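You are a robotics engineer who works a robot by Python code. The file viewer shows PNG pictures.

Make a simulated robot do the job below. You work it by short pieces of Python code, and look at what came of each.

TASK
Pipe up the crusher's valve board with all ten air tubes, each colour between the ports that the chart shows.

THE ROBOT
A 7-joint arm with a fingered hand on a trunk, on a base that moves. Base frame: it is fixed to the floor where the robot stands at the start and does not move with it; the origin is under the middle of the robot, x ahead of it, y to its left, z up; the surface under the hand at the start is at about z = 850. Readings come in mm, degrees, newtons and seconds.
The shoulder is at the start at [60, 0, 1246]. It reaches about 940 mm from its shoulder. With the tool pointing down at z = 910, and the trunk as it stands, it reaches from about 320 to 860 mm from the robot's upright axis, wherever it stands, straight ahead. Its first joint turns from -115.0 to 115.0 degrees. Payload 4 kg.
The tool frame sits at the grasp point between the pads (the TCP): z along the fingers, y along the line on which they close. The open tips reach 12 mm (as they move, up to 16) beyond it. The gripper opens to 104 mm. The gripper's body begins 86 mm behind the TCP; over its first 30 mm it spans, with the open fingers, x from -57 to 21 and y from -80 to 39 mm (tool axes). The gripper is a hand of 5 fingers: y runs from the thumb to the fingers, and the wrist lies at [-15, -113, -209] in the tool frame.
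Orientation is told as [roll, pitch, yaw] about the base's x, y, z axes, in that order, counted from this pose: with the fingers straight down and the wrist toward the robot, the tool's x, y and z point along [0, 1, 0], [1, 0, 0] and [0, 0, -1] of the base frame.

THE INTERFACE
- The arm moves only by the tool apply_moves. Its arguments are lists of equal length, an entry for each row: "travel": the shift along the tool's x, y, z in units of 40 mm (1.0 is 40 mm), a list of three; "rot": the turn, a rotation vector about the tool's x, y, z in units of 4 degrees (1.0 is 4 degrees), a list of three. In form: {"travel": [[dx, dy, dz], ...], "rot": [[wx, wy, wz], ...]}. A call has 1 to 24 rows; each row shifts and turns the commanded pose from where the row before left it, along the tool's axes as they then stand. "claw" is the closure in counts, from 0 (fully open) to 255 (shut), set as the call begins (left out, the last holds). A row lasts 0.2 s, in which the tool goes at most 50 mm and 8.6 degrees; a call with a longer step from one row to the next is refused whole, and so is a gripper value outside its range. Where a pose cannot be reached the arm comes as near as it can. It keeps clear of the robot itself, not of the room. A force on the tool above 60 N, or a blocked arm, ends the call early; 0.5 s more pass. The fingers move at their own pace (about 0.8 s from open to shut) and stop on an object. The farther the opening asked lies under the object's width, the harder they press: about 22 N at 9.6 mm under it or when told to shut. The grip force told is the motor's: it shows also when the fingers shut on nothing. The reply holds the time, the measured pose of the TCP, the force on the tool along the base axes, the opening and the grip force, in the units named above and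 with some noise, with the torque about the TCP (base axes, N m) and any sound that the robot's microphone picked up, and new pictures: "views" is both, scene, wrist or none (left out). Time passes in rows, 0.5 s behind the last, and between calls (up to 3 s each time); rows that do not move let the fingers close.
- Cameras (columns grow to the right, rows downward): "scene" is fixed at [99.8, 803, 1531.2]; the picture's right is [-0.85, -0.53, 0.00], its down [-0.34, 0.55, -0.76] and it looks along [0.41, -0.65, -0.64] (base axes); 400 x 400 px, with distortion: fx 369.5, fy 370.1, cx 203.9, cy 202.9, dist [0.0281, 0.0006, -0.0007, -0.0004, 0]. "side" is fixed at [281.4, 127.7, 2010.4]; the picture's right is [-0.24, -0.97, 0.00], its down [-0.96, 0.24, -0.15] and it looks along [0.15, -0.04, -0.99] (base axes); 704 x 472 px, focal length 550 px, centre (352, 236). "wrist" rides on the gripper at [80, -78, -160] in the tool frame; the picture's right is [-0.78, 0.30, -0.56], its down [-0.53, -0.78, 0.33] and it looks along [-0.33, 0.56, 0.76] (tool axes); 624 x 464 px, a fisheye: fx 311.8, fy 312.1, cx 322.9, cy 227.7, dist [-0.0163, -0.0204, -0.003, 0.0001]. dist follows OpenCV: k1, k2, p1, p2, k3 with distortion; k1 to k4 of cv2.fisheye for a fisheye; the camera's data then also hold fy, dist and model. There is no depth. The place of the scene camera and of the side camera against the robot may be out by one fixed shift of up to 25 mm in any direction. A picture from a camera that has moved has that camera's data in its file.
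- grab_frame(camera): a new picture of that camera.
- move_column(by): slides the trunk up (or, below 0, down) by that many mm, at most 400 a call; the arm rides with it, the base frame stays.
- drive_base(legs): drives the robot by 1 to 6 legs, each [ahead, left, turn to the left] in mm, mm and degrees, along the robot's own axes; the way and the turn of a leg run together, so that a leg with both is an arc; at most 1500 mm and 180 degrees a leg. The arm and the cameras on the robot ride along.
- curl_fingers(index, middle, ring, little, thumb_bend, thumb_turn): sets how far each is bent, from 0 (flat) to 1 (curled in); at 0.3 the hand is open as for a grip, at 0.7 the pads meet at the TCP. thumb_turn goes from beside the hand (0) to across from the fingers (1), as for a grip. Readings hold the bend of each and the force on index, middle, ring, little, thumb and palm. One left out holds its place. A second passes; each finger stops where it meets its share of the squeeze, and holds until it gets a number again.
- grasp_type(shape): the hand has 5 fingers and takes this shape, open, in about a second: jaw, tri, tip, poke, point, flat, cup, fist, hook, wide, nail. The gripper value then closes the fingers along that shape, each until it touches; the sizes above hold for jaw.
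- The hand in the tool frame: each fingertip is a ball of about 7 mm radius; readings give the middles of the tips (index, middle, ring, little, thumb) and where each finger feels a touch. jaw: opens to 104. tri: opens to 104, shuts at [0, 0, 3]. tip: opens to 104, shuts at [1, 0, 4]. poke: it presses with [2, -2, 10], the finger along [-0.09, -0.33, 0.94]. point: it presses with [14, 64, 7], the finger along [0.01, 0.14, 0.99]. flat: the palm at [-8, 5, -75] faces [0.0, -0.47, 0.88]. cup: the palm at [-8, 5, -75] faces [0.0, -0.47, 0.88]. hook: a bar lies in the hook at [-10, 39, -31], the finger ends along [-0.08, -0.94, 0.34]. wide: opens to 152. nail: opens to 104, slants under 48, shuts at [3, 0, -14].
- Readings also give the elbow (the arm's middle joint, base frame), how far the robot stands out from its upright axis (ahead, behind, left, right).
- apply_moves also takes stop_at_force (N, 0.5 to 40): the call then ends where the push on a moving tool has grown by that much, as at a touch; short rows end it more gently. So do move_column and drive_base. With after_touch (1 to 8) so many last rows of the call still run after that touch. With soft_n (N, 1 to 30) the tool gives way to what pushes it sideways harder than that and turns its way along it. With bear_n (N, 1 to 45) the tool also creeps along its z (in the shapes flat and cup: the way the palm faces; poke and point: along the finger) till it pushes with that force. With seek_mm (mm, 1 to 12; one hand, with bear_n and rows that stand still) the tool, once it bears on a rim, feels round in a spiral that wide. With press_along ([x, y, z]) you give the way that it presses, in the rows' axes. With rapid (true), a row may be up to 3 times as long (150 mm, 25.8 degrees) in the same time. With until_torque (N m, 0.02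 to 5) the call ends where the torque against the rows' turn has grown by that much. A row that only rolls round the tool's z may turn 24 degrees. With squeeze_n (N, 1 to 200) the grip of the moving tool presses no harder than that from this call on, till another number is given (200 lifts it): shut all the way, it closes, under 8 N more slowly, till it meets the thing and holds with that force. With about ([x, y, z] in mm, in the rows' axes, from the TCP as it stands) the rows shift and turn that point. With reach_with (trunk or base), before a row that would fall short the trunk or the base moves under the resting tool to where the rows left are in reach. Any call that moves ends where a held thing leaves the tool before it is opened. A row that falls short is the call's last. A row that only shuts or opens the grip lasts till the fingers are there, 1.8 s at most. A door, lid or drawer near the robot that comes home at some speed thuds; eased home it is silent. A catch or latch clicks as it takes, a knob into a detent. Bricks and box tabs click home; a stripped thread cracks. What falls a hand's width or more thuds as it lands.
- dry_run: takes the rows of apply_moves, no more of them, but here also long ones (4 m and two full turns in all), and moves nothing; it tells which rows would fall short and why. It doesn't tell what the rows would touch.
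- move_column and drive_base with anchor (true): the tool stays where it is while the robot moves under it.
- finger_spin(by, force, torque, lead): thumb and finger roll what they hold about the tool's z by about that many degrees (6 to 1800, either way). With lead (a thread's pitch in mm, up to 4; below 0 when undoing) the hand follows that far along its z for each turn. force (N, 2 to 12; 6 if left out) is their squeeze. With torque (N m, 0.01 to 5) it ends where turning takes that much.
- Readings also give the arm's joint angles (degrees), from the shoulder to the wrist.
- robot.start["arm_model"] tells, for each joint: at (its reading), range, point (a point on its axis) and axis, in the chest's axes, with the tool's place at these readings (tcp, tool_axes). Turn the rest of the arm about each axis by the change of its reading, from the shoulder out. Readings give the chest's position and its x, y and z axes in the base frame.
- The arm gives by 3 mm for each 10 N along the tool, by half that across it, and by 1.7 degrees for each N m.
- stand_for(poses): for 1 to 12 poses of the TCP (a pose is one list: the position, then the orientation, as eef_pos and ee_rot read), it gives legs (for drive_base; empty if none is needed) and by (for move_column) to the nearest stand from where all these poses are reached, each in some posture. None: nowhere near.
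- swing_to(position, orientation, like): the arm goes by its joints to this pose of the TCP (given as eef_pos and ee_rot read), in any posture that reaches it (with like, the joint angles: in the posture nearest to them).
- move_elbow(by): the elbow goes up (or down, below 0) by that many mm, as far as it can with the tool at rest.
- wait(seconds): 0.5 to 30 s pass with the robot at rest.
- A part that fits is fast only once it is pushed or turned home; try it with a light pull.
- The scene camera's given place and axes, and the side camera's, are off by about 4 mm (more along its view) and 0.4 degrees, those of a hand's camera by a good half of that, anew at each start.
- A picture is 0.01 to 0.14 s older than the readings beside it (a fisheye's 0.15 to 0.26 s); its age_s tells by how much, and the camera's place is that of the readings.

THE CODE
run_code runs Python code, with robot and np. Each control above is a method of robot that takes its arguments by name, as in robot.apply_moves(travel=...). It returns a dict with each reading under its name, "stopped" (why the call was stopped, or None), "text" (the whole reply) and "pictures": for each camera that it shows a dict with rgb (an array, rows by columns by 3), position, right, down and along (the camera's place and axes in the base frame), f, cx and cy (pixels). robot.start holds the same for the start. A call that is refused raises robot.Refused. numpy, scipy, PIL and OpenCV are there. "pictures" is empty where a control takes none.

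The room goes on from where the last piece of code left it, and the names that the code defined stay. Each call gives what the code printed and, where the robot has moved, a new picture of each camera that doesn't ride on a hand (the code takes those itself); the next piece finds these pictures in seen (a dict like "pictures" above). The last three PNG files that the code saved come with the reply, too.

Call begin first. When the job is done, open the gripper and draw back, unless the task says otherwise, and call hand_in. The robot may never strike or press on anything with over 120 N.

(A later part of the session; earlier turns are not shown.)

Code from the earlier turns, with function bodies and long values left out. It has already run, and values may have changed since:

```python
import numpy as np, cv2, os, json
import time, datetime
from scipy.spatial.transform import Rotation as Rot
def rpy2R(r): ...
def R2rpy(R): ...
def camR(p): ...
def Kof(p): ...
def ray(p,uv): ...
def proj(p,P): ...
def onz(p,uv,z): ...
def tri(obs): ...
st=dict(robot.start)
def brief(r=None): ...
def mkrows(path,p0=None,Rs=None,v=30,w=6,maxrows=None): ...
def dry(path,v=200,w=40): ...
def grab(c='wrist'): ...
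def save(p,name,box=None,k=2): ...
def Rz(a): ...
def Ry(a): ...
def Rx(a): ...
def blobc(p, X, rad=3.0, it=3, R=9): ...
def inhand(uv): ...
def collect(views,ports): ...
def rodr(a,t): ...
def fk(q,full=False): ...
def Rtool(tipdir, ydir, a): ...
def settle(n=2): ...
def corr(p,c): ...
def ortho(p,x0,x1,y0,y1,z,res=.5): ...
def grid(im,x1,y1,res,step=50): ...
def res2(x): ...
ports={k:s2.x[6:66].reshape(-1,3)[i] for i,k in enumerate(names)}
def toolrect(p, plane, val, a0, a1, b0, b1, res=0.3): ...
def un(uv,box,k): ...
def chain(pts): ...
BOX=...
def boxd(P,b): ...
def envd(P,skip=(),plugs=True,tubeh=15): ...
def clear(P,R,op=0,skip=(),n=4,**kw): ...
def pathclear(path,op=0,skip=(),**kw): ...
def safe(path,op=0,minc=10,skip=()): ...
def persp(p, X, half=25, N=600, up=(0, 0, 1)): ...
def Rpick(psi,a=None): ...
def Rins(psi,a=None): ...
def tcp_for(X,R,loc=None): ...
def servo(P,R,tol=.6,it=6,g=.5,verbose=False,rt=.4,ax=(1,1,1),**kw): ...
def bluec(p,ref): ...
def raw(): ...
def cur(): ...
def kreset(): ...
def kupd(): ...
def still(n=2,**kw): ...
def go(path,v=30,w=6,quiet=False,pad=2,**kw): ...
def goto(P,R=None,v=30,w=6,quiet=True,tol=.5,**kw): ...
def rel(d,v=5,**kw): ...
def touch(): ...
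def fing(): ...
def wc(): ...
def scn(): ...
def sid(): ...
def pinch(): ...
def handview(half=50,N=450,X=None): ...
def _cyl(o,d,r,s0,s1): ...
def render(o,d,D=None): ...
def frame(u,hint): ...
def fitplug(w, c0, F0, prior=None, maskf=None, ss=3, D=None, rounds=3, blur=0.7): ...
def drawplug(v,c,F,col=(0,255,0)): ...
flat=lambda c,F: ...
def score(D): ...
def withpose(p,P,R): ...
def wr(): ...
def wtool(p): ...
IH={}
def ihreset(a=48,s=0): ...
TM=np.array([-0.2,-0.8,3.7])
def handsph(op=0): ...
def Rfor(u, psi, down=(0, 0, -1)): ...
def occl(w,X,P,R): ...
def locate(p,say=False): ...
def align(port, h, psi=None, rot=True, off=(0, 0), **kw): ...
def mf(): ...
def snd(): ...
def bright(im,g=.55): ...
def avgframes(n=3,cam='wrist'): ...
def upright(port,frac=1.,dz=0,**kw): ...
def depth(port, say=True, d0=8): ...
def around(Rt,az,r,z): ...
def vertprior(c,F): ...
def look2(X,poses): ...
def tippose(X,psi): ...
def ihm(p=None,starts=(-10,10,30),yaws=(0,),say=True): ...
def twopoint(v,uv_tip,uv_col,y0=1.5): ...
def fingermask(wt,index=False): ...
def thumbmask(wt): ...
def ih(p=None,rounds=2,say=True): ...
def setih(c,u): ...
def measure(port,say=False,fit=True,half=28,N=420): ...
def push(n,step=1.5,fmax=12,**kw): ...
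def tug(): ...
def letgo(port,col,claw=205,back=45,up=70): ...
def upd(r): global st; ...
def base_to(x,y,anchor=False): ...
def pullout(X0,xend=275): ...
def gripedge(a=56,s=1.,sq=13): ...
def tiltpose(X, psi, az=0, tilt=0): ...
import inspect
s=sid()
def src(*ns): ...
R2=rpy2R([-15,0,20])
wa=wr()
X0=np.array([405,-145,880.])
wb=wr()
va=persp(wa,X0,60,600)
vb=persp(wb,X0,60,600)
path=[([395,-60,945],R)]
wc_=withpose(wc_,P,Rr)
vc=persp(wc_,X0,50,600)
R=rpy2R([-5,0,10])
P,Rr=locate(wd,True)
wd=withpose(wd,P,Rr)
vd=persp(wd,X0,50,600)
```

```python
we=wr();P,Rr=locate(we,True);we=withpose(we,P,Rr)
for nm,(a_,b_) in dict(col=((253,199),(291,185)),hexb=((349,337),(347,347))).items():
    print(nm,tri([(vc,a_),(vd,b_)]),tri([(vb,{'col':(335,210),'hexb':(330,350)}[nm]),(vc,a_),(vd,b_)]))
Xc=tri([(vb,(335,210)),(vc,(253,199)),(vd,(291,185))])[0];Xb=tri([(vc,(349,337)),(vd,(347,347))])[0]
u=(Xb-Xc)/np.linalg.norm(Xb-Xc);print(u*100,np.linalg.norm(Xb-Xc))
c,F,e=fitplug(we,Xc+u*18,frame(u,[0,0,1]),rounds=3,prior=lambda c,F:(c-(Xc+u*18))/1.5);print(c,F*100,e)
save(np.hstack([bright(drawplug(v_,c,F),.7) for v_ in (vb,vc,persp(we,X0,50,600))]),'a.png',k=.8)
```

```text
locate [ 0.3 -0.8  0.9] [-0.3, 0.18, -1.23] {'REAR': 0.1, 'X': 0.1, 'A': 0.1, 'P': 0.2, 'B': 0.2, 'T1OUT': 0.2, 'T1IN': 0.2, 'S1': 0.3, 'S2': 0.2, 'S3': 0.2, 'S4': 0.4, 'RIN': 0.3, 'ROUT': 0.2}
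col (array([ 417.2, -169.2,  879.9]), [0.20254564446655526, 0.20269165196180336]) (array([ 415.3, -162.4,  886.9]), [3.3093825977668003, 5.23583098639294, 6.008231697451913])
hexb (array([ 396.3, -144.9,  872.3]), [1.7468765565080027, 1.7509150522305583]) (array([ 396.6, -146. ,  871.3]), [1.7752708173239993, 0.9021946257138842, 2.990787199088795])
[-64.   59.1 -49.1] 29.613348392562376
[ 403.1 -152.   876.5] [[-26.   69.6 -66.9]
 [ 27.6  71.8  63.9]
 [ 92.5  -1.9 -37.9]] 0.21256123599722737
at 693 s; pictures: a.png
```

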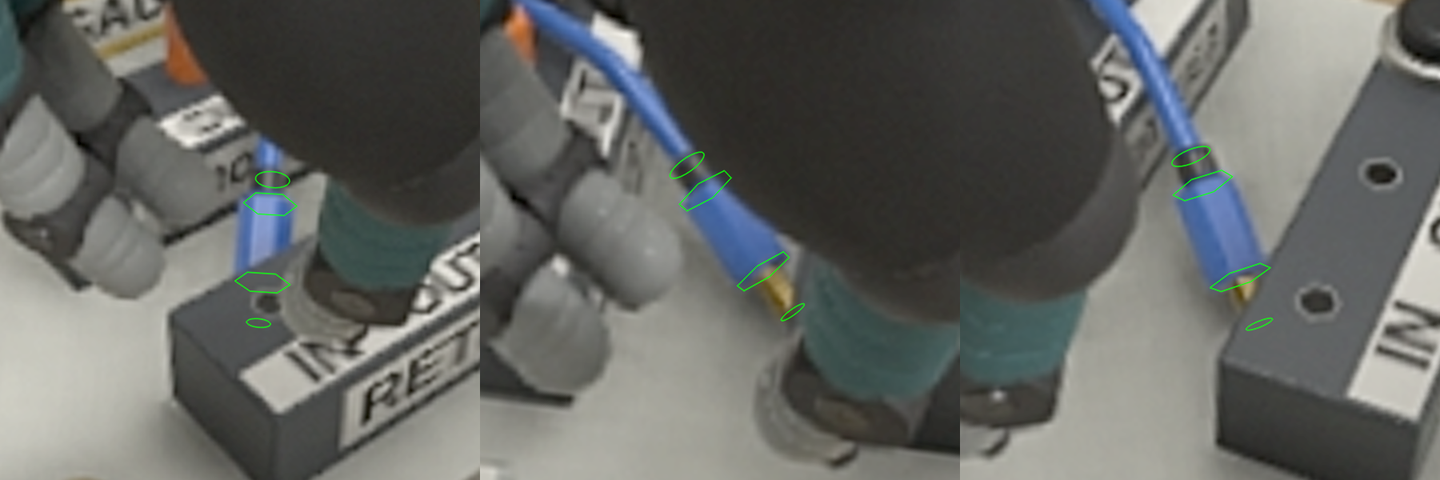

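```python
print(R2rpy(cur()[1]),st['ee_rot'],st['joint angles'],st['elbow'])
res=[]
for a in (45,52,60):
  for ph in (-20,-10,0,10,20):
    for dl in (0,10,20):
      for s_ in (0,3,6):
        u=Rz(-dl*-1)@F[:,2];y=np.cross([0,0,-1],u);y/=np.linalg.norm(y)
        if y[1]<0:y=-y
        y=Rot.from_rotvec(u*ph,degrees=True).apply(y)
        R=Rtool(u,y,a);P=tcp_for(c-F[:,2]*s_,R,TM);cl=clear(P,R,op=6,n=3);res.append((cl[0][0],a,ph,dl,s_,cl))
for r in sorted(res,reverse=True)[:14]: print(r)
```

```text
[-4.9 -0.  10. ] [-4.8, -0.1, 10.1] [33.2, 81.5, 66.5, 127.5, 42.5, -71.7, -82.5] [328.9, -387.8, 1296.6]
(-6.0, 60, -20, 0, 6, [(-6.0, 'thumb', 'btn2'), (-4.7, 'mid', 't2'), (-4.2, 'thumb', 'ret')])
(-6.1, 45, -10, 20, 3, [(-6.1, 'mid', 't2'), (-5.9, 'curl', 'P_T2OUT'), (5.6, 'curl', 't2')])
(-6.5, 60, -20, 10, 0, [(-6.5, 'thumb', 'btn2'), (-4.9, 'curl', 'P_T2OUT'), (-4.0, 'thumb', 'ret')])
(-6.5, 60, -20, 0, 3, [(-6.5, 'thumb', 'ret'), (-4.8, 'thumb', 'btn2'), (-3.8, 'mid', 't2')])
(-6.7, 60, -10, 10, 6, [(-6.7, 'curl', 'P_T2OUT'), (-6.5, 'mid', 't2'), (-0.9, 'thumb', 'btn2')])
(-6.8, 60, -10, 0, 3, [(-6.8, 'mid', 't2'), (-5.4, 'curl', 'P_T2OUT'), (-4.6, 'thumb', 'ret')])
(-6.9, 60, -10, 0, 0, [(-6.9, 'thumb', 'ret'), (-6.5, 'mid', 't2'), (-2.9, 'curl', 'P_T2OUT')])
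(-6.9, 45, -20, 20, 3, [(-6.9, 'curl', 'P_T2OUT'), (-2.5, 'mid', 't2'), (5.2, 'curl', 't2')])
(-7.1, 52, -20, 0, 0, [(-7.1, 'thumb', 'btn2'), (-6.0, 'thumb', 'ret'), (-4.6, 'curl', 'P_T2OUT')])
(-7.2, 52, -10, 20, 6, [(-7.2, 'curl', 'P_T2OUT'), (-5.8, 'mid', 't2'), (4.1, 'thumb', 'btn2')])
(-7.3, 52, -20, 10, 0, [(-7.3, 'curl', 'P_T2OUT'), (-6.8, 'thumb', 'btn2'), (-2.1, 'mid', 't2')])
(-7.4, 52, -20, 20, 6, [(-7.4, 'curl', 'P_T2OUT'), (-2.3, 'mid', 't2'), (3.7, 'thumb', 'btn2')])
(-7.4, 52, -20, 0, 3, [(-7.4, 'thumb', 'btn2'), (-6.2, 'curl', 'P_T2OUT'), (-5.5, 'mid', 't2')])
(-7.4, 45, -20, 20, 6, [(-7.4, 'curl', 'P_T2OUT'), (-3.6, 'mid', 't2'), (6.4, 'curl', 't2')])
at 693 s; pictures: none, as the robot has not moved
```

```python
def cmask(im,col):
    h=cv2.cvtColor(im,cv2.COLOR_RGB2HSV).astype(int);H,S,V=h[...,0],h[...,1],h[...,2]
    if col=='b': return (H>100)&(H<125)&(S>110)&(V>70)
    if col=='o': return (H>4)&(H<14)&(S>165)&(V>110)
    return (H>19)&(H<32)&(S>150)&(V>120)
print(onz(s,[[489,200],[495,180],[500,167],[506,160],[510,145],[520,117],[531,90]],890))
path=[([380,-120,990],rpy2R([0,0,50])),([400,-290,980],rpy2R([10,0,90])),([440,-300,940],rpy2R([10,0,90]))]
print(safe(path,op=10));go(path,quiet=True);still(1);w=wr();P,Rr=locate(w,True);w=withpose(w,P,Rr)
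print(st['joint angles'],st['elbow'])
save(w,'w.png',k=1.5)
save(np.hstack([grid(ortho(s,380,720,-400,-100,890,.5),720,-100,.5),grid(ortho(w,380,720,-400,-100,890,.5),720,-100,.5)]),'a.png',k=1)
```

```text
[[ 464.3 -202.2  890. ]
 [ 502.2 -226.1  890. ]
 [ 526.4 -244.1  890. ]
 [ 537.9 -260.5  890. ]
 [ 567.2 -277.9  890. ]
 [ 621.2 -315.9  890. ]
 [ 673.4 -356.1  890. ]]
True
locate [-0.5  0.1  0.9] [0.02, 0.1, -0.07] {'T2IN': 0.2, 'RIN': 0.1, 'ROUT': 0.2}
[34.0, 58.8, 11.9, 87.0, 21.6, 61.7, -126.9] [289.8, -366.0, 1425.9]
at 698 s; pictures: scene, side, w.png, a.png
```

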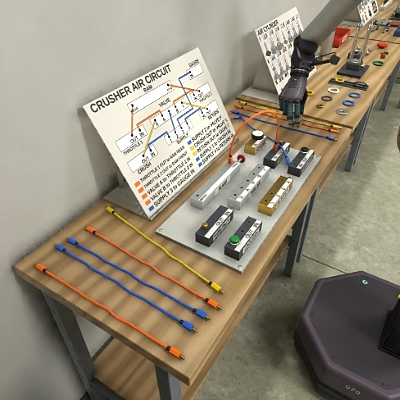

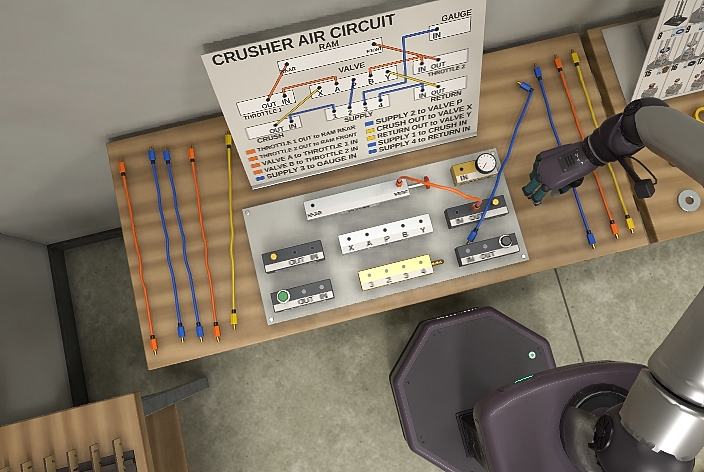

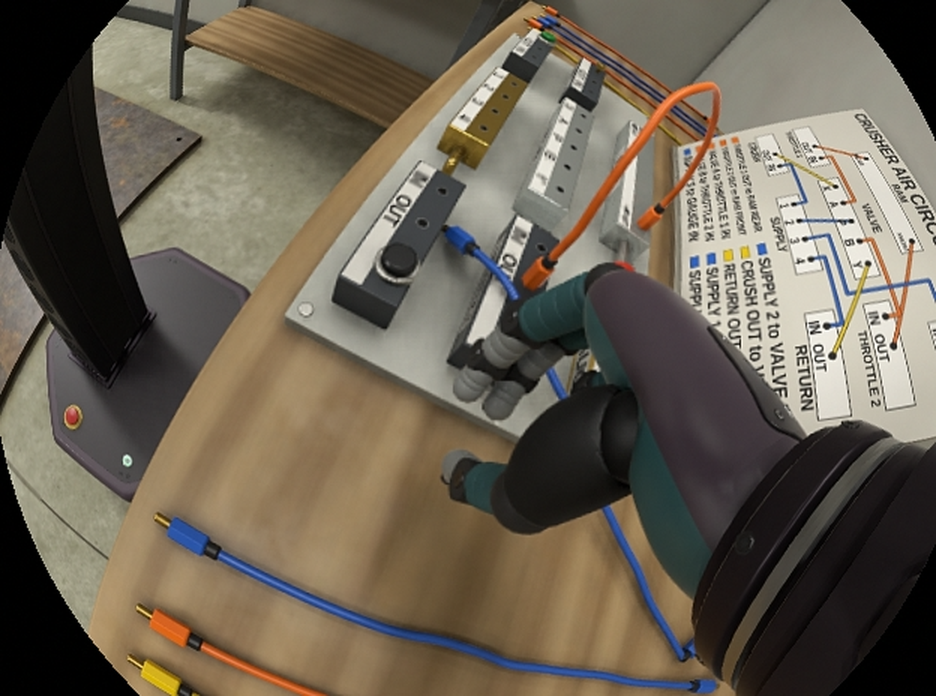

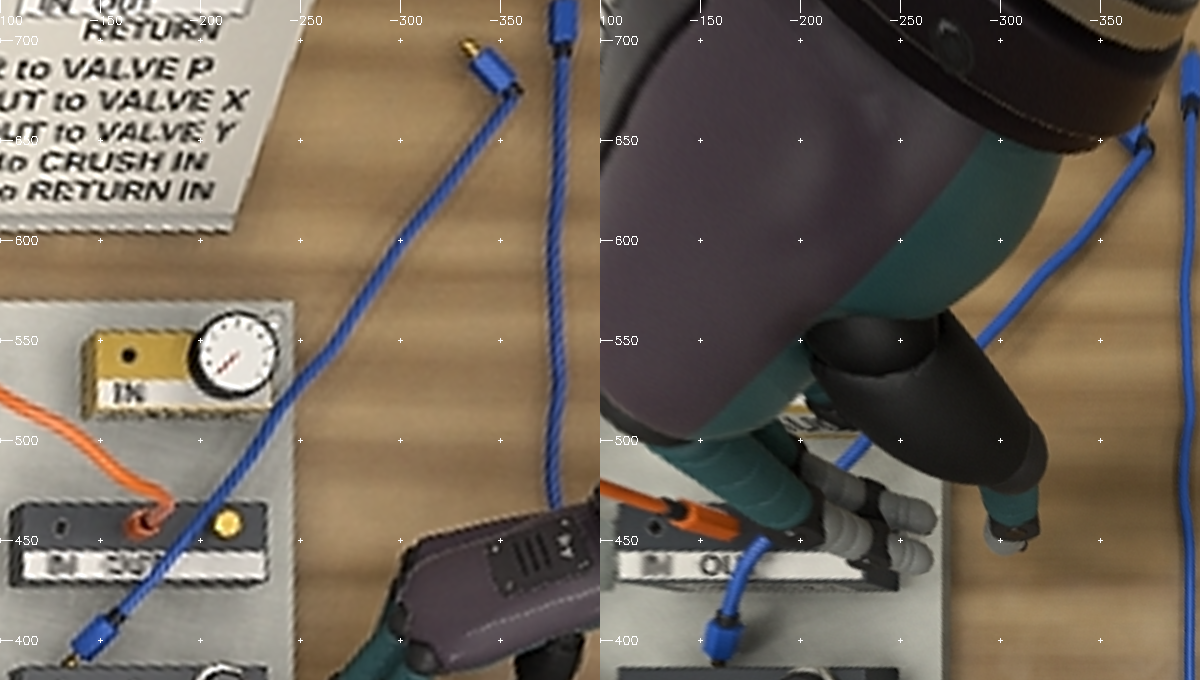

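```python
pw=lambda x,y:proj(w,[x,y,890])[0];ps_=lambda x,y:proj(s,[x,y,890])[0]
def zof(vw,uv,curve):
    d=ray(vw,uv)[0];best=None
    for z in np.arange(850,910,.5):
        X=vw['position']+d*(z-vw['position'][2])/d[2];q=proj(s,X)[0]
        dd=np.min(np.linalg.norm(curve-q,axis=1))
        if best is None or dd<best[0]: best=(dd,X)
    return best
cv_=np.array([(412,-160),(450,-191),(470,-206),(495,-226),(515,-237),(545,-265),(600,-301),(672,-356)],float)
cv_=np.vstack([np.linspace(cv_[i],cv_[i+1],40) for i in range(len(cv_)-1)]);curve=proj(s,np.c_[cv_,np.full(len(cv_),890)])
for xy in [(487,-222),(500,-233),(550,-293),(580,-318),(645,-373)]: print(zof(w,pw(*xy),curve))
res=[]
for x,y in [(482,-216),(488,-221),(494,-225)]:
  for psi in (50,65,80,95):
    for ro in (-20,0,20):
      for pi_ in (-15,0,15):
        R=rpy2R([ro,pi_,psi]);P=tcp_for([x,y,876],R,TM);cl=clear(P,R,op=8,n=3);res.append((cl[0][0],x,y,psi,ro,pi_,cl))
for r in sorted(res,reverse=True)[:8]: print(r)
```

```text
(np.float64(0.12236416079678665), array([ 487.9, -220.6,  888. ]))
(np.float64(0.10075289983919038), array([ 501.8, -230.7,  886.5]))
(np.float64(0.3914439330649996), array([ 566.8, -284.2,  867. ]))
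(np.float64(0.1545625279420436), array([ 605. , -310.1,  861. ]))
(np.float64(0.5337530054146966), array([ 684.7, -372.1,  855.5]))
(4.2, 488, -221, 80, 0, -15, [(4.2, 'curl', 'dial'), (5.5, 'thumb', 'plate'), (6.3, 'mid', 'gauge')])
(3.1, 494, -225, 80, -20, -15, [(3.1, 'mid', 'gauge'), (5.4, 'thumb', 'plate'), (7.0, 'index', 'k2')])
(2.8, 494, -225, 80, -20, 0, [(2.8, 'mid', 'gauge'), (5.5, 'index', 'P_T2OUT'), (5.8, 'index', 'plate')])
(2.6, 488, -221, 80, -20, -15, [(2.6, 'index', 't2'), (4.2, 'index', 'k2'), (5.4, 'thumb', 'plate')])
(2.3, 488, -221, 65, -20, -15, [(2.3, 'thumb', 't2'), (5.4, 'thumb', 'plate'), (5.5, 'mid', 'gauge')])
(1.6, 494, -225, 95, 0, -15, [(1.6, 'curl', 'dial'), (5.5, 'thumb', 'plate'), (6.1, 'mid', 'gauge')])
(1.5, 488, -221, 95, 0, -15, [(1.5, 'index', 't2'), (2.9, 'curl', 'dial'), (4.3, 'index', 'k2')])
(1.4, 488, -221, 65, 0, -15, [(1.4, 'mid', 'gauge'), (4.5, 'curl', 'dial'), (4.9, 'mid', 'dial')])
at 698 s; pictures: none, as the robot has not moved
```

```python
R=rpy2R([-5,-14,78]);P=tcp_for([488.5,-221,879],R,TM)
print(clear(P,R,op=8));path=[(P+[0,-15,70],R),(P+[0,0,30],R)]
print(safe(path,op=10));go(path,quiet=True);goto(*path[-1])
w=wr();Pl,Rl=locate(w,True);off=cur()[0]-Pl
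ims=[persp(withpose(w,Pl,Rl),[488,-221,888],50,450)['rgb']]
r=go([(P+off,R)],v=5,stop_at_force=3,quiet=True);fing()
ims.append(persp(wr(),[488,-221,888],50,450)['rgb'])
if not r['stopped']:
    still(8,claw=255,squeeze_n=3);fing();rel([0,0,35],v=8,quiet=True,stop_at_force=4);fing()
    ims.append(persp(wr(),[470,-205,905],70,450)['rgb'])
save(bright(np.hstack(ims),.7),'a.png',k=1)
```

```text
[(6.5, 'mid', 'gauge'), (7.7, 'index', 't2'), (8.7, 'thumb', 'plate'), (10.1, 'curl', 'dial')]
True
locate [-0.3 -0.5  0.8] [-0.24, 0.04, -0.23] {'P': 0.2, 'B': 0.1, 'Y': 0.2, 'T2IN': 0.2, 'S3': 0.1, 'S4': 0.1, 'RIN': 0.2, 'ROUT': 0.3}
w 22.1 gf 0.1 ff [0.0, 0.0, 0.0, 0.0, 0.0, 0.1] tips [9.3, 17.7, 4.3] [0.5, -18.0, 1.6] [] F [-0.7, 0.2, -0.4]
w 0.2 gf 2.8 ff [0.0, 0.0, 0.0, 0.1, 0.0, 0.1] tips [8.7, 1.1, 3.9] [-1.2, -9.5, 4.2] [] F [2.6, -0.8, 0.1]
t 708.3 pos [489.8, -220.4, 902.8] rot [-5.1, -14.0, 77.9] F [1.6, -0.4, -1.0] T [0.0, -0.03, 0.01] w 0.2 ff [0.0, 0.0, 0.1, 0.0, 0.1, 0.1] stop stopped in row 5: the force on the tool changed by as much as was asked; the commanded pose now lies on the row's line, as far along as the tool got ["joints allow a turn about the tool's z of: [40.0, -130.0]", "stopped in row 5: the force on the tool changed by as much as was asked; the commanded pose now lies on the row's line, as far along as the tool got"]
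w 0.2 gf 2.6 ff [0.0, 0.0, 0.1, 0.0, 0.1, 0.1] tips [8.7, 1.1, 3.9] [-0.2, -8.7, 3.6] [] F [1.6, -0.4, -1.0]
at 708 s; pictures: scene, side, a.png
```

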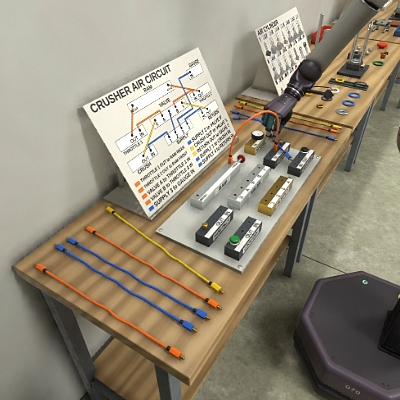

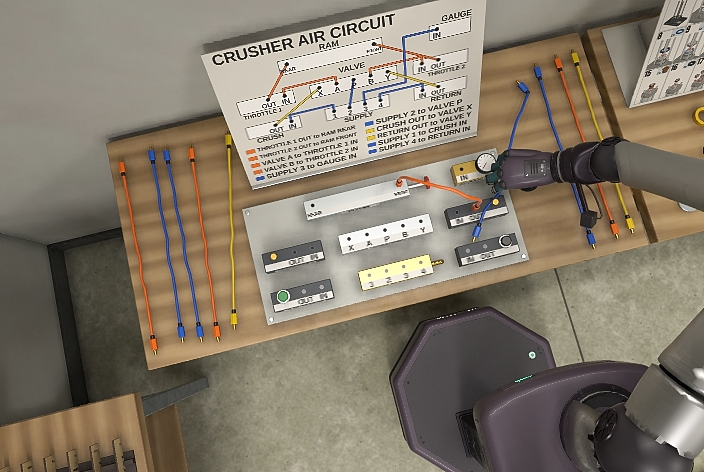

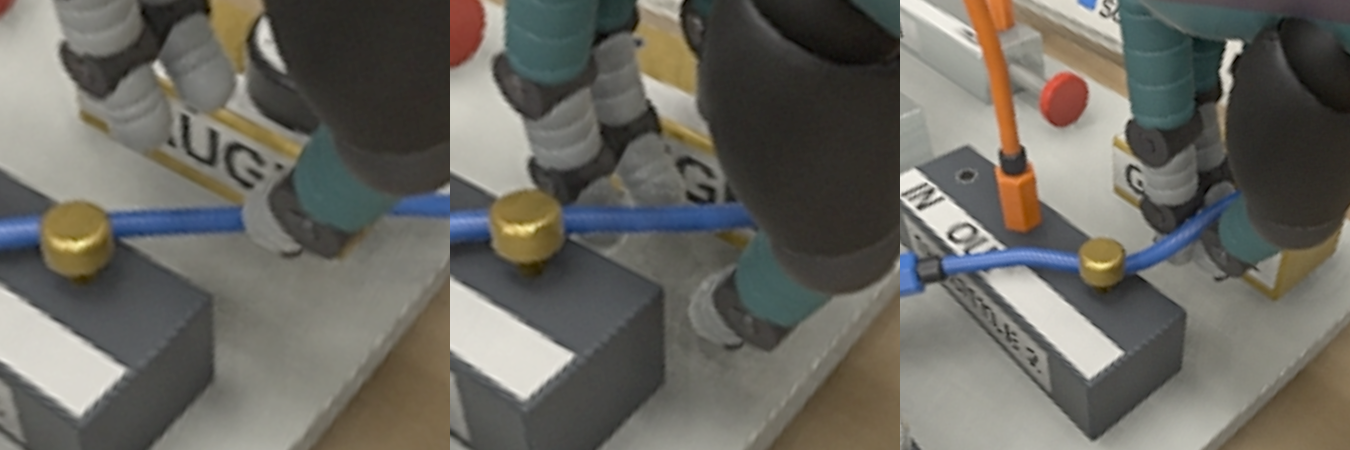

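```python
p_,R_=cur();print(clear(p_+[0,20,-6],R_,op=-10))
rel([0,8,-8],v=4,quiet=True,stop_at_force=5);rel([0,14,2],v=4,quiet=True,stop_at_force=5);fing()
ims=[persp(wr(),[460,-195,905],70,450)['rgb']]
rel([0,0,28],v=5,quiet=True,stop_at_force=3.5);fing()
ims.append(persp(wr(),[460,-195,905],90,450)['rgb'])
save(bright(np.hstack(ims),.7),'a.png',k=1)
```

```text
[(7.9, 'mid', 'gauge'), (8.8, 'index', 't2'), (11.0, 'thumb', 'k2'), (12.0, 'thumb', 't2')]
w 0.2 gf 2.9 ff [0.0, 0.0, 0.0, 0.0, 0.1, 0.0] tips [9.3, -0.5, 3.0] [-0.2, -8.7, 3.6] [] F [0.6, -0.3, -0.2]
w 0.2 gf 3.1 ff [0.0, 0.0, 0.1, 0.0, 0.1, 0.0] tips [8.3, -1.5, 2.6] [-0.2, -8.7, 3.6] [] F [-0.7, -0.5, 0.1]
at 713 s; pictures: scene, side, a.png
```

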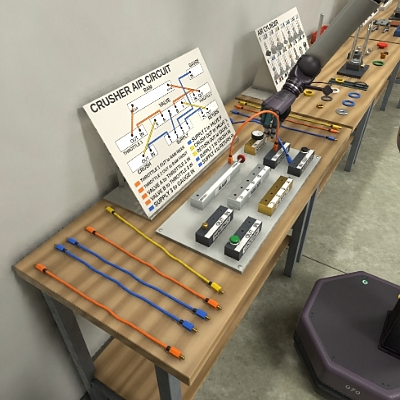

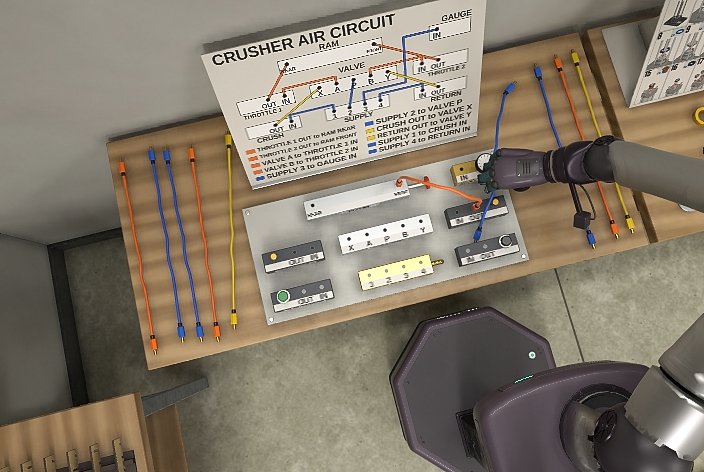

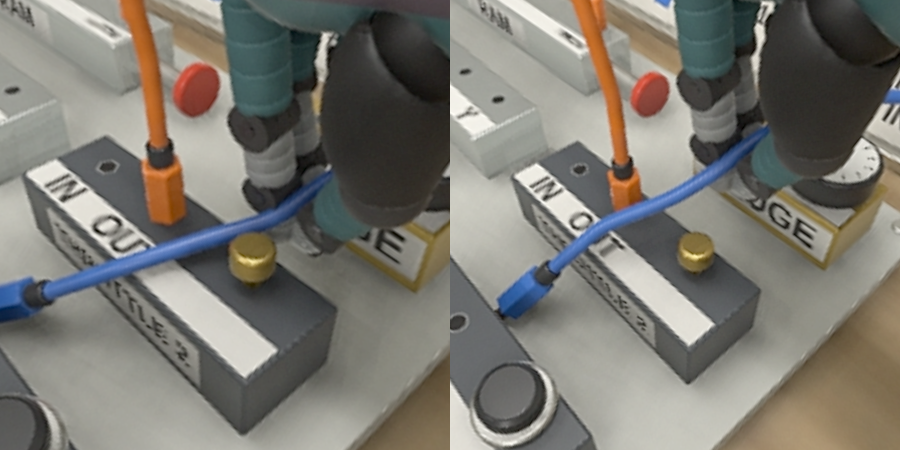

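```python
p_,R_=cur();R=rpy2R([0,0,65])
path=[(p_+[0,-5,45],R_),([470,-228,972],R),([425,-215,968],R)]
print(safe(path,op=0));go(path,v=10,quiet=True,stop_at_force=3.5);fing()
w=wr();save(w,'w.png',k=1.5)
save(np.hstack([grid(ortho(sid(),280,720,-400,0,890,.8),720,0,.8),cv2.resize(persp(scn(),[420,-180,920],150,550)['rgb'],(550,550))]),'a.png',k=1)
```

```text
True
w 0.2 gf 3.0 ff [0.0, 0.0, 0.0, 0.0, 0.0, 0.0] tips [8.3, -1.5, 2.6] [0.1, -7.1, 3.4] [] F [-0.4, 1.1, 0.6]
at 718 s; pictures: scene, side, w.png, a.png
```

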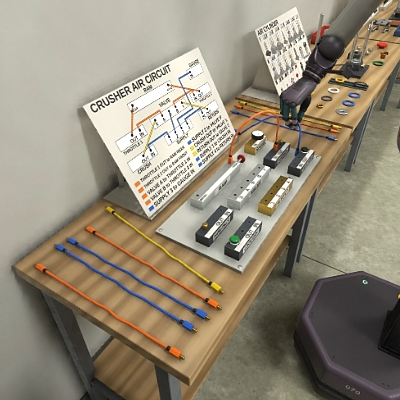

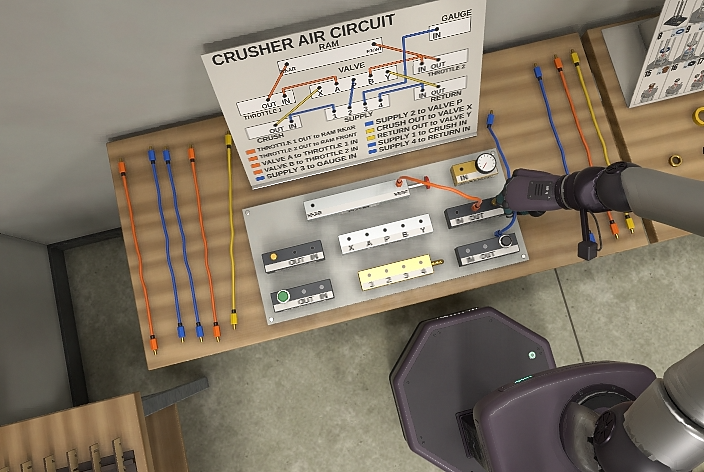

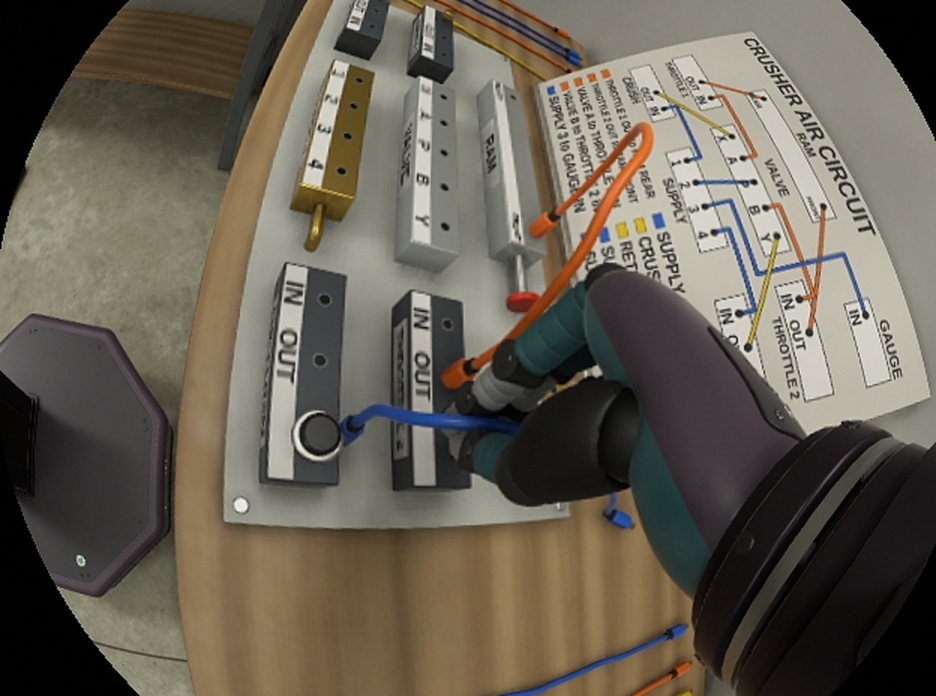

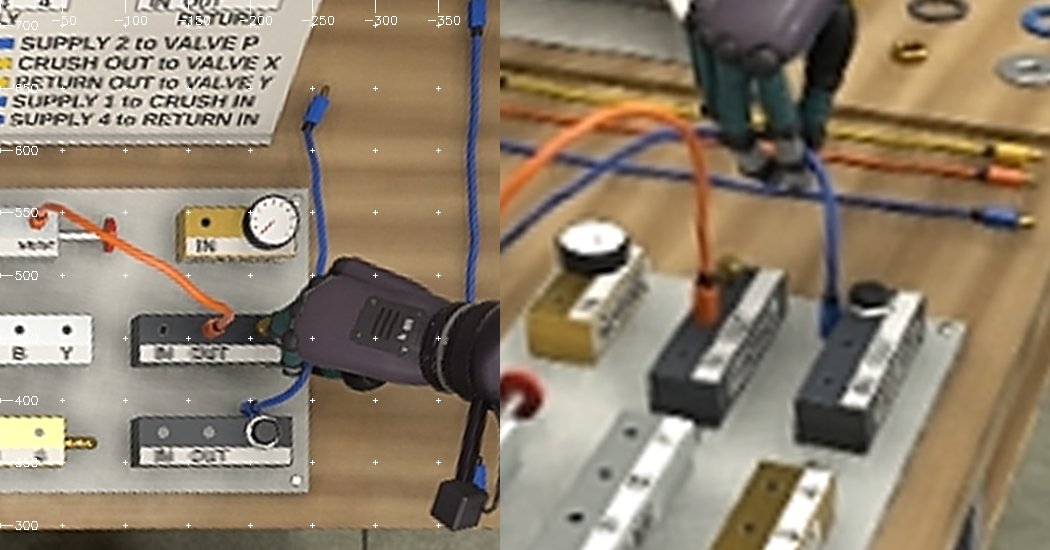

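```python
R=rpy2R([0,0,80])
path=[([432,-220,1005],cur()[1]),([425,-290,1005],R),([370,-295,1000],R)]
print(safe(path,op=0));go(path,v=10,quiet=True,stop_at_force=3.5);fing()
w=wr();save(w,'w.png',k=1.5)
save(np.hstack([grid(ortho(sid(),280,720,-400,0,890,.8),720,0,.8),cv2.resize(persp(scn(),[400,-280,920],150,550)['rgb'],(550,550))]),'a.png',k=1)
```

```text
True
w 0.2 gf 3.1 ff [0.1, 0.0, 0.0, 0.0, 0.0, 0.0] tips [8.3, -1.5, 2.6] [0.1, -7.1, 3.4] [] F [0.2, 0.1, -1.2]
at 727 s; pictures: scene, side, w.png, a.png
```

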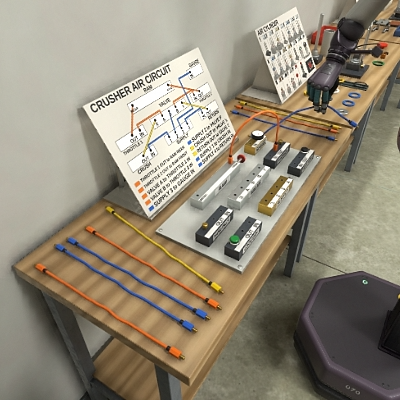

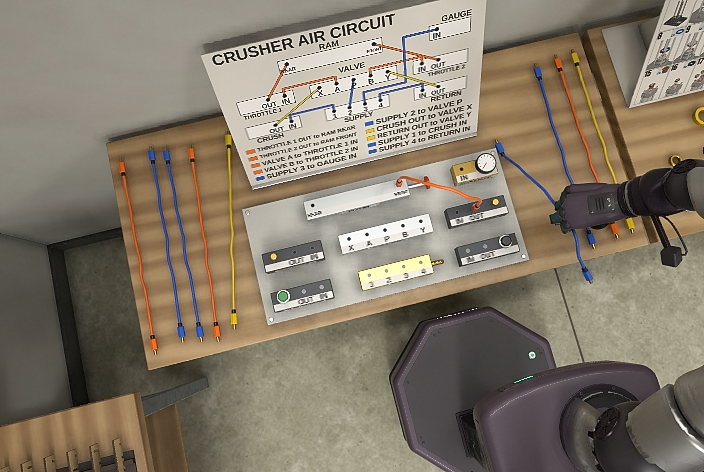

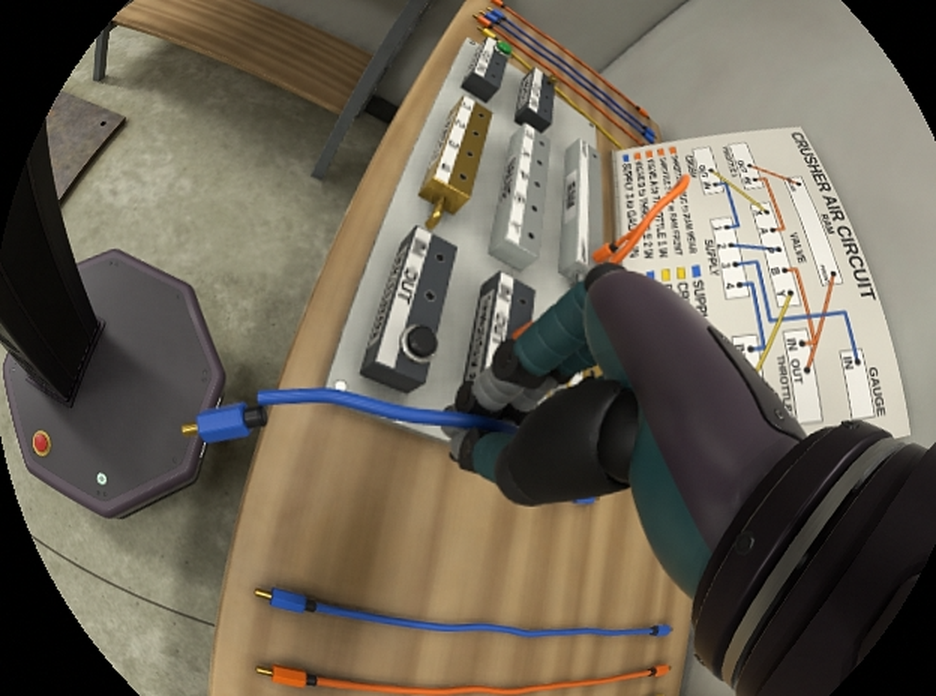

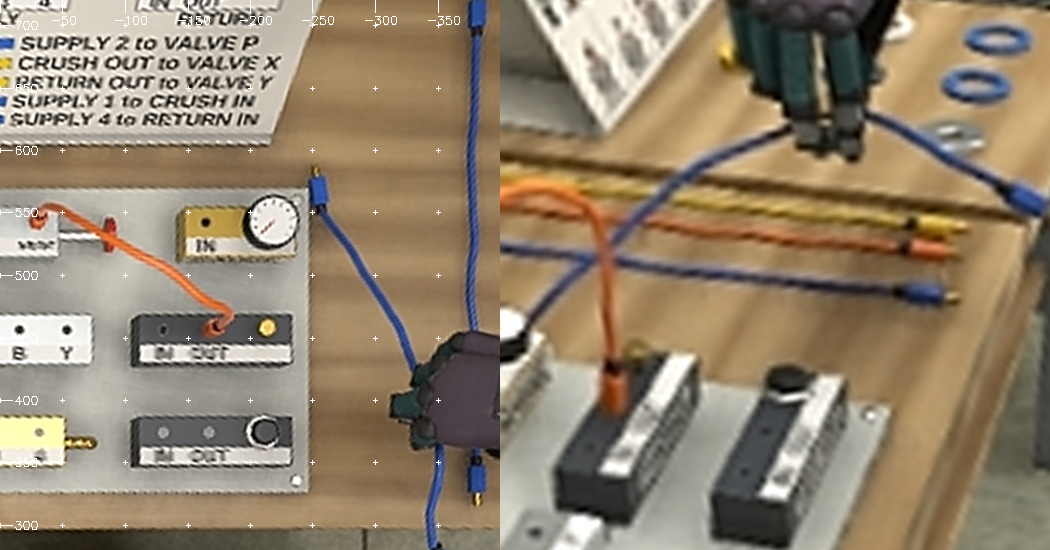

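```python
still(5);w=wr();w2=wr();print(w['age_s'])
save(np.hstack([w['rgb'][230:330,100:260],w2['rgb'][230:330,100:260]]),'a.png',k=4)
s=sid();c_=scn();save(s,'b.png',(560,240,620,300),8)
```

```text
0.242
at 730 s; pictures: scene, side, a.png, b.png
```

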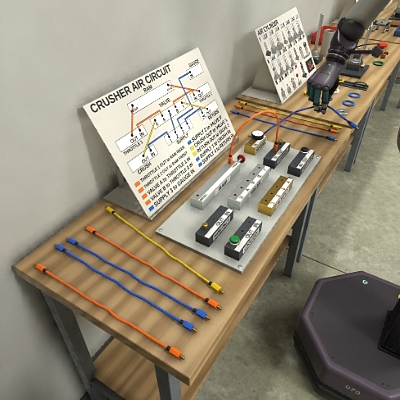

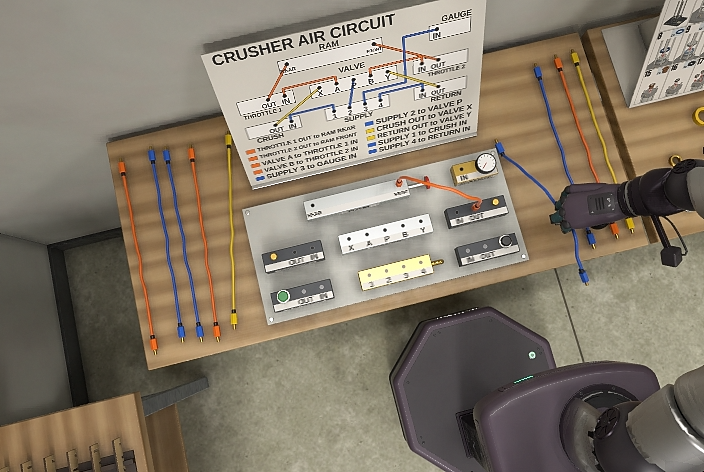

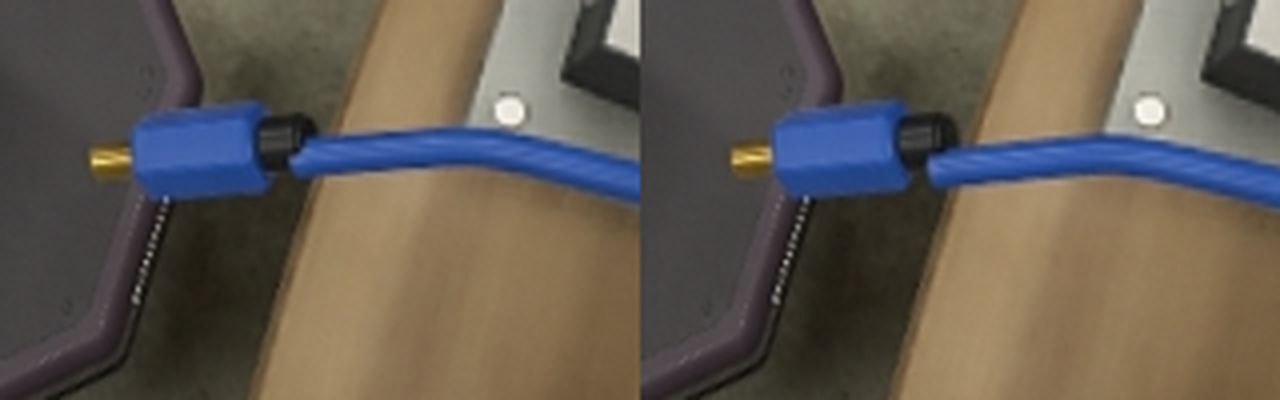

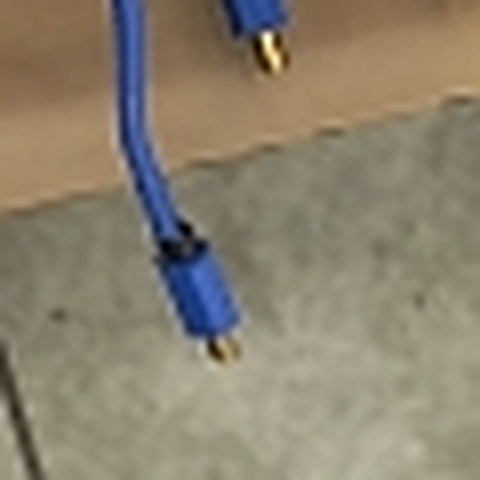

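```python
R=rpy2R([0,0,92])
path=[([392,-292,950],R),([392,-292,880],R),([392,-292,866],R)]
print(safe(path,op=0,minc=3));go(path[:2],v=10,quiet=True,stop_at_force=3.5);go(path[2:],v=4,quiet=True,stop_at_force=3.5);fing()
still(4,claw=200);rel([0,0,30],v=10,quiet=True)
def edgelook(X,u=(-1,0,-.1)):
    R=Rpick(90,52);goto(tcp_for([X[0]+38,X[1]-8,890],R,TM),R,v=15);still(1,claw=205);w=wr()
    return w
w=edgelook([277,-292]);save(w,'w.png',k=1.5)
save(grid(ortho(sid(),230,720,-400,-150,853,.8),720,-150,.8),'a.png',k=1)
```

```text
True
w 0.2 gf 3.2 ff [0.0, 0.0, 0.0, 0.0, 0.0, 0.0] tips [8.3, -1.5, 2.6] [0.1, -7.1, 3.4] [] F [0.0, -0.5, 0.4]
at 742 s; pictures: scene, side, w.png, a.png
```

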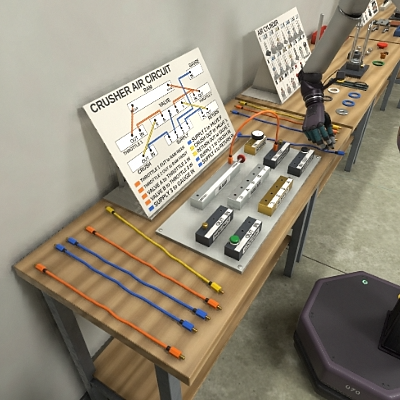

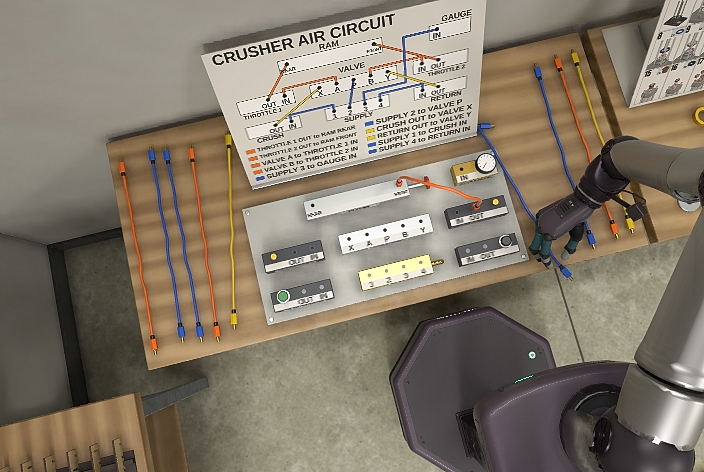

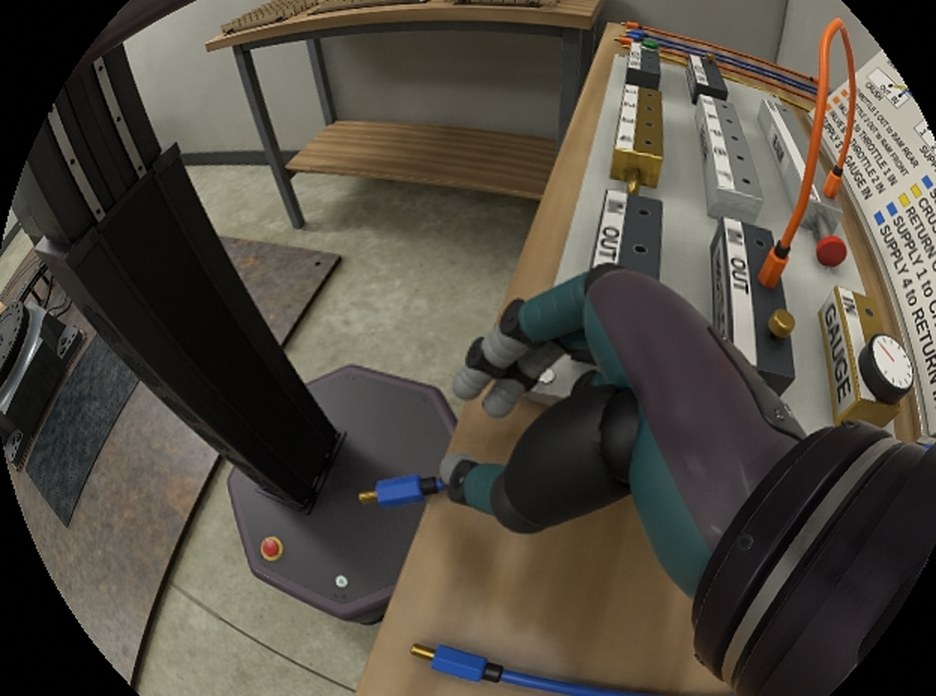

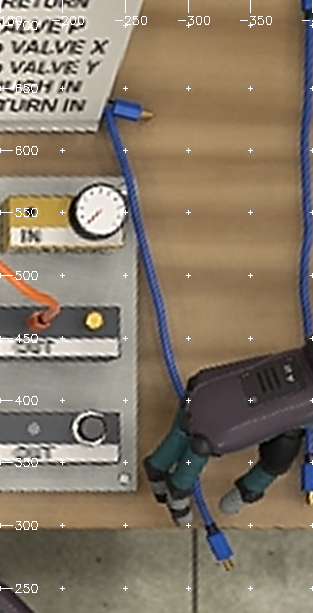

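```python
c,F,e=fitplug(w,[283,-322,851],frame([-.91,-.41,-.08],[0,1,0]),rounds=4,prior=lambda c,F:np.array([(c[2]-852.5)/1.]));print('edge',c,F[:,2]*100,round(e,2))
im=drawplug(persp(w,c,35,330),c,F);IH.update(ec=c,eF=F,ee=e)
R=Rtool(F[:,2],[0,1,0],52);P=tcp_for(c-F[:,2]*1,R,TM);print(clear(P,R,op=8))
from scipy.optimize import minimize
ROD=dict(L=350,N=14,EI=1500.,w=.0002,mp=.08)   # N, mm
def rod(X0,d0,end=None,hint=(1,0,0),floor=853,EI=None):
    N=ROD['N'];l=ROD['L']/N;EI=EI or ROD['EI'];d0=np.array(d0,float)/np.linalg.norm(d0);X0=np.array(X0,float)
    h=np.array(hint,float) if end is None else np.array(end)-X0
    h=h*[1,1,0];h/=np.linalg.norm(h)
    t=np.linspace(0,1,N)[:,None];th=np.arccos(d0[2])*(1-t)+2.6*t;D=h*np.sin(th)+np.array([0,0,1])*np.cos(th)
    kb=np.r_[2,np.ones(N-1)]*EI/l
    def E(v):
        V=v.reshape(N,3);n=np.linalg.norm(V,axis=1,keepdims=True);D=V/n;X=X0+np.cumsum(D,0)*l
        dd=D-np.vstack([d0,D[:-1]]);e=.5*(kb*(dd**2).sum(1)).sum();g=kb[:,None]*dd;g[:-1]-=g[1:].copy()
        W=np.full(N,ROD['w']*l);W[-1]=W[-1]/2+(ROD['mp'] if end is None else 0);e+=W@X[:,2];gx=np.zeros((N,3));gx[:,2]=W
        pen=np.minimum(X[:,2]-floor,0);e+=.05*pen@pen;gx[:,2]+=.1*pen
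        if end is not None: r=X[-1]-end;e+=.5*r@r;gx[-1]+=r
        g+=np.cumsum(gx[::-1],0)[::-1]*l;g=(g-D*(g*D).sum(1,keepdims=True))/n
        return e+((n-1)**2).sum(),(g+2*(n-1)*D).ravel()
    r=minimize(E,D.ravel(),jac=True,method='L-BFGS-B',options=dict(maxiter=3000,ftol=1e-14,gtol=1e-7));D=r.x.reshape(N,3);D/=np.linalg.norm(D,axis=1,keepdims=True)
    X=np.vstack([X0,X0+np.cumsum(D,0)*l]);Fe=None if end is None else X[-1]-end
    return X,np.cross(d0,D[0])*kb[0],Fe
for EI in (600,900,1200,1500,2000):
    X,M,_=rod([0,0,921],[0,0,1],floor=0,EI=EI);print(EI,X[-1],X[:,2].max(),M)
X,M,Fe=rod(ports['T2OUT']+[0,0,29],[0,0,1],ports['FRONT']+[0,0,29]);print(X[:,2].max(),M,Fe*100)
save(im,'a.png',k=1)
```

```text
edge [ 283.8 -326.3  852.5] [-89.2 -43.2 -13.2] 0.11
[(2.3, 'thumb', 'table'), (7.7, 'mid', 'table'), (10.6, 'curl', 'table'), (20.2, 'curl', 'plate')]
600 [138.5   0.  700.6] 954.8195841406904 [ 0.  17.8  0. ]
900 [174.6   0.  736.9] 963.816847105883 [ 0.  21.6  0. ]
1200 [204.5   0.  770.8] 971.3442526395736 [ 0.  24.6  0. ]
1500 [229.4   0.  804.4] 979.5735991741058 [ 0. 27.  0.]
2000 [260.7   0.  861.8] 992.6523674720477 [ 0.  29.8  0. ]
1054.189768154259 [-0.3  0.2  0. ] [ 8.8 14.2 -3.3]
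at 742 s; pictures: a.png
```

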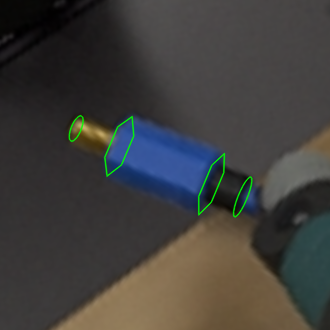

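```python
ROD['EI']=1000.
for zr in (940,1000,1060,1120):
    print(zr,[(d,(rod([0,0,zr],[.2,0,1],[d,0,856])[2]*100).round().tolist()) for d in (180,220,260,290)])
rel([0,0,40],v=20,quiet=True);base_to(-140,-60,anchor=True)
w=edgelook([283,-322]);c,F,e=fitplug(w,c,F,rounds=3,prior=lambda c,F:np.array([(c[2]-852.5)/1.]));print('edge',c,F[:,2]*100,round(e,2));IH.update(ec=c,eF=F)
print(st['joint angles'],st['elbow'])
ims=gripedge(a=52,s=1,sq=16);save(np.hstack(ims),'a.png',k=1)
```

```text
940 [(180, [8.0, 0.0, -4.0]), (220, [6.0, 0.0, -2.0]), (260, [2.0, 0.0, 1.0]), (290, [-7.0, 0.0, 5.0])]
1000 [(180, [5.0, 0.0, -0.0]), (220, [1.0, 0.0, 3.0]), (260, [-9.0, 0.0, 11.0]), (290, [-46.0, 0.0, 33.0])]
1060 [(180, [-2.0, 0.0, 12.0]), (220, [-14.0, 0.0, 24.0]), (260, [-82.0, 0.0, 83.0]), (290, [-521.0, 0.0, 391.0])]
1120 [(180, [-40.0, 0.0, 87.0]), (220, [-159.0, 0.0, 223.0]), (260, [-1442.0, 0.0, 1488.0]), (290, [-3111.0, 0.0, 2854.0])]
base [-140.6, -59.5, -0.1] [316.7, -300.0, 932.3]
edge [ 284.2 -327.1  853. ] [-89.1 -43.1 -14.3] 0.17
[35.2, 97.2, 1.3, 18.3, 12.1, 113.7, -112.0] [201.4, -262.1, 1202.6]
[(2.3, 'thumb', 'table'), (7.4, 'mid', 'table')]
inhand a 50.6 yaw 0.6 s 0.2 c [-0.3 -2.3  4.1] tip [16.6 -2.  17.9] e 0.21
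inhand a 46.8 yaw -0.1 s 1.0 c [ 0.5 -2.2  4.4] tip [16.4 -2.2 19.3] e 0.27
w 4.0 gf 3.0 ff [1.8, 2.2, 0.1, 0.0, 3.9, 0.0] tips [9.7, 8.1, 3.7] [0.3, -14.0, 4.0] ['touch: [[6.3, 3.0, 5.9], [-5.7, 4.7, 1.7], -, -, [-1.2, -8.3, 3.7]]'] F [0.1, -0.4, -0.3]
w 5.1 gf 11.2 ff [5.4, 5.4, 0.0, 0.1, 10.2, 0.0] tips [8.2, 7.0, 3.8] [-1.0, -13.3, 3.2] ['touch: [[7.2, 3.5, 6.1], [-7.2, 5.2, 2.2], -, -, [-0.5, -8.3, 4.2]]'] F [-0.7, 0.1, -0.1]
inhand a 43.7 yaw -1.5 s 0.5 c [ 0.1 -1.8  4.1] tip [15.2 -2.3 19.8] e 0.29
at 761 s; pictures: scene, side, a.png
```

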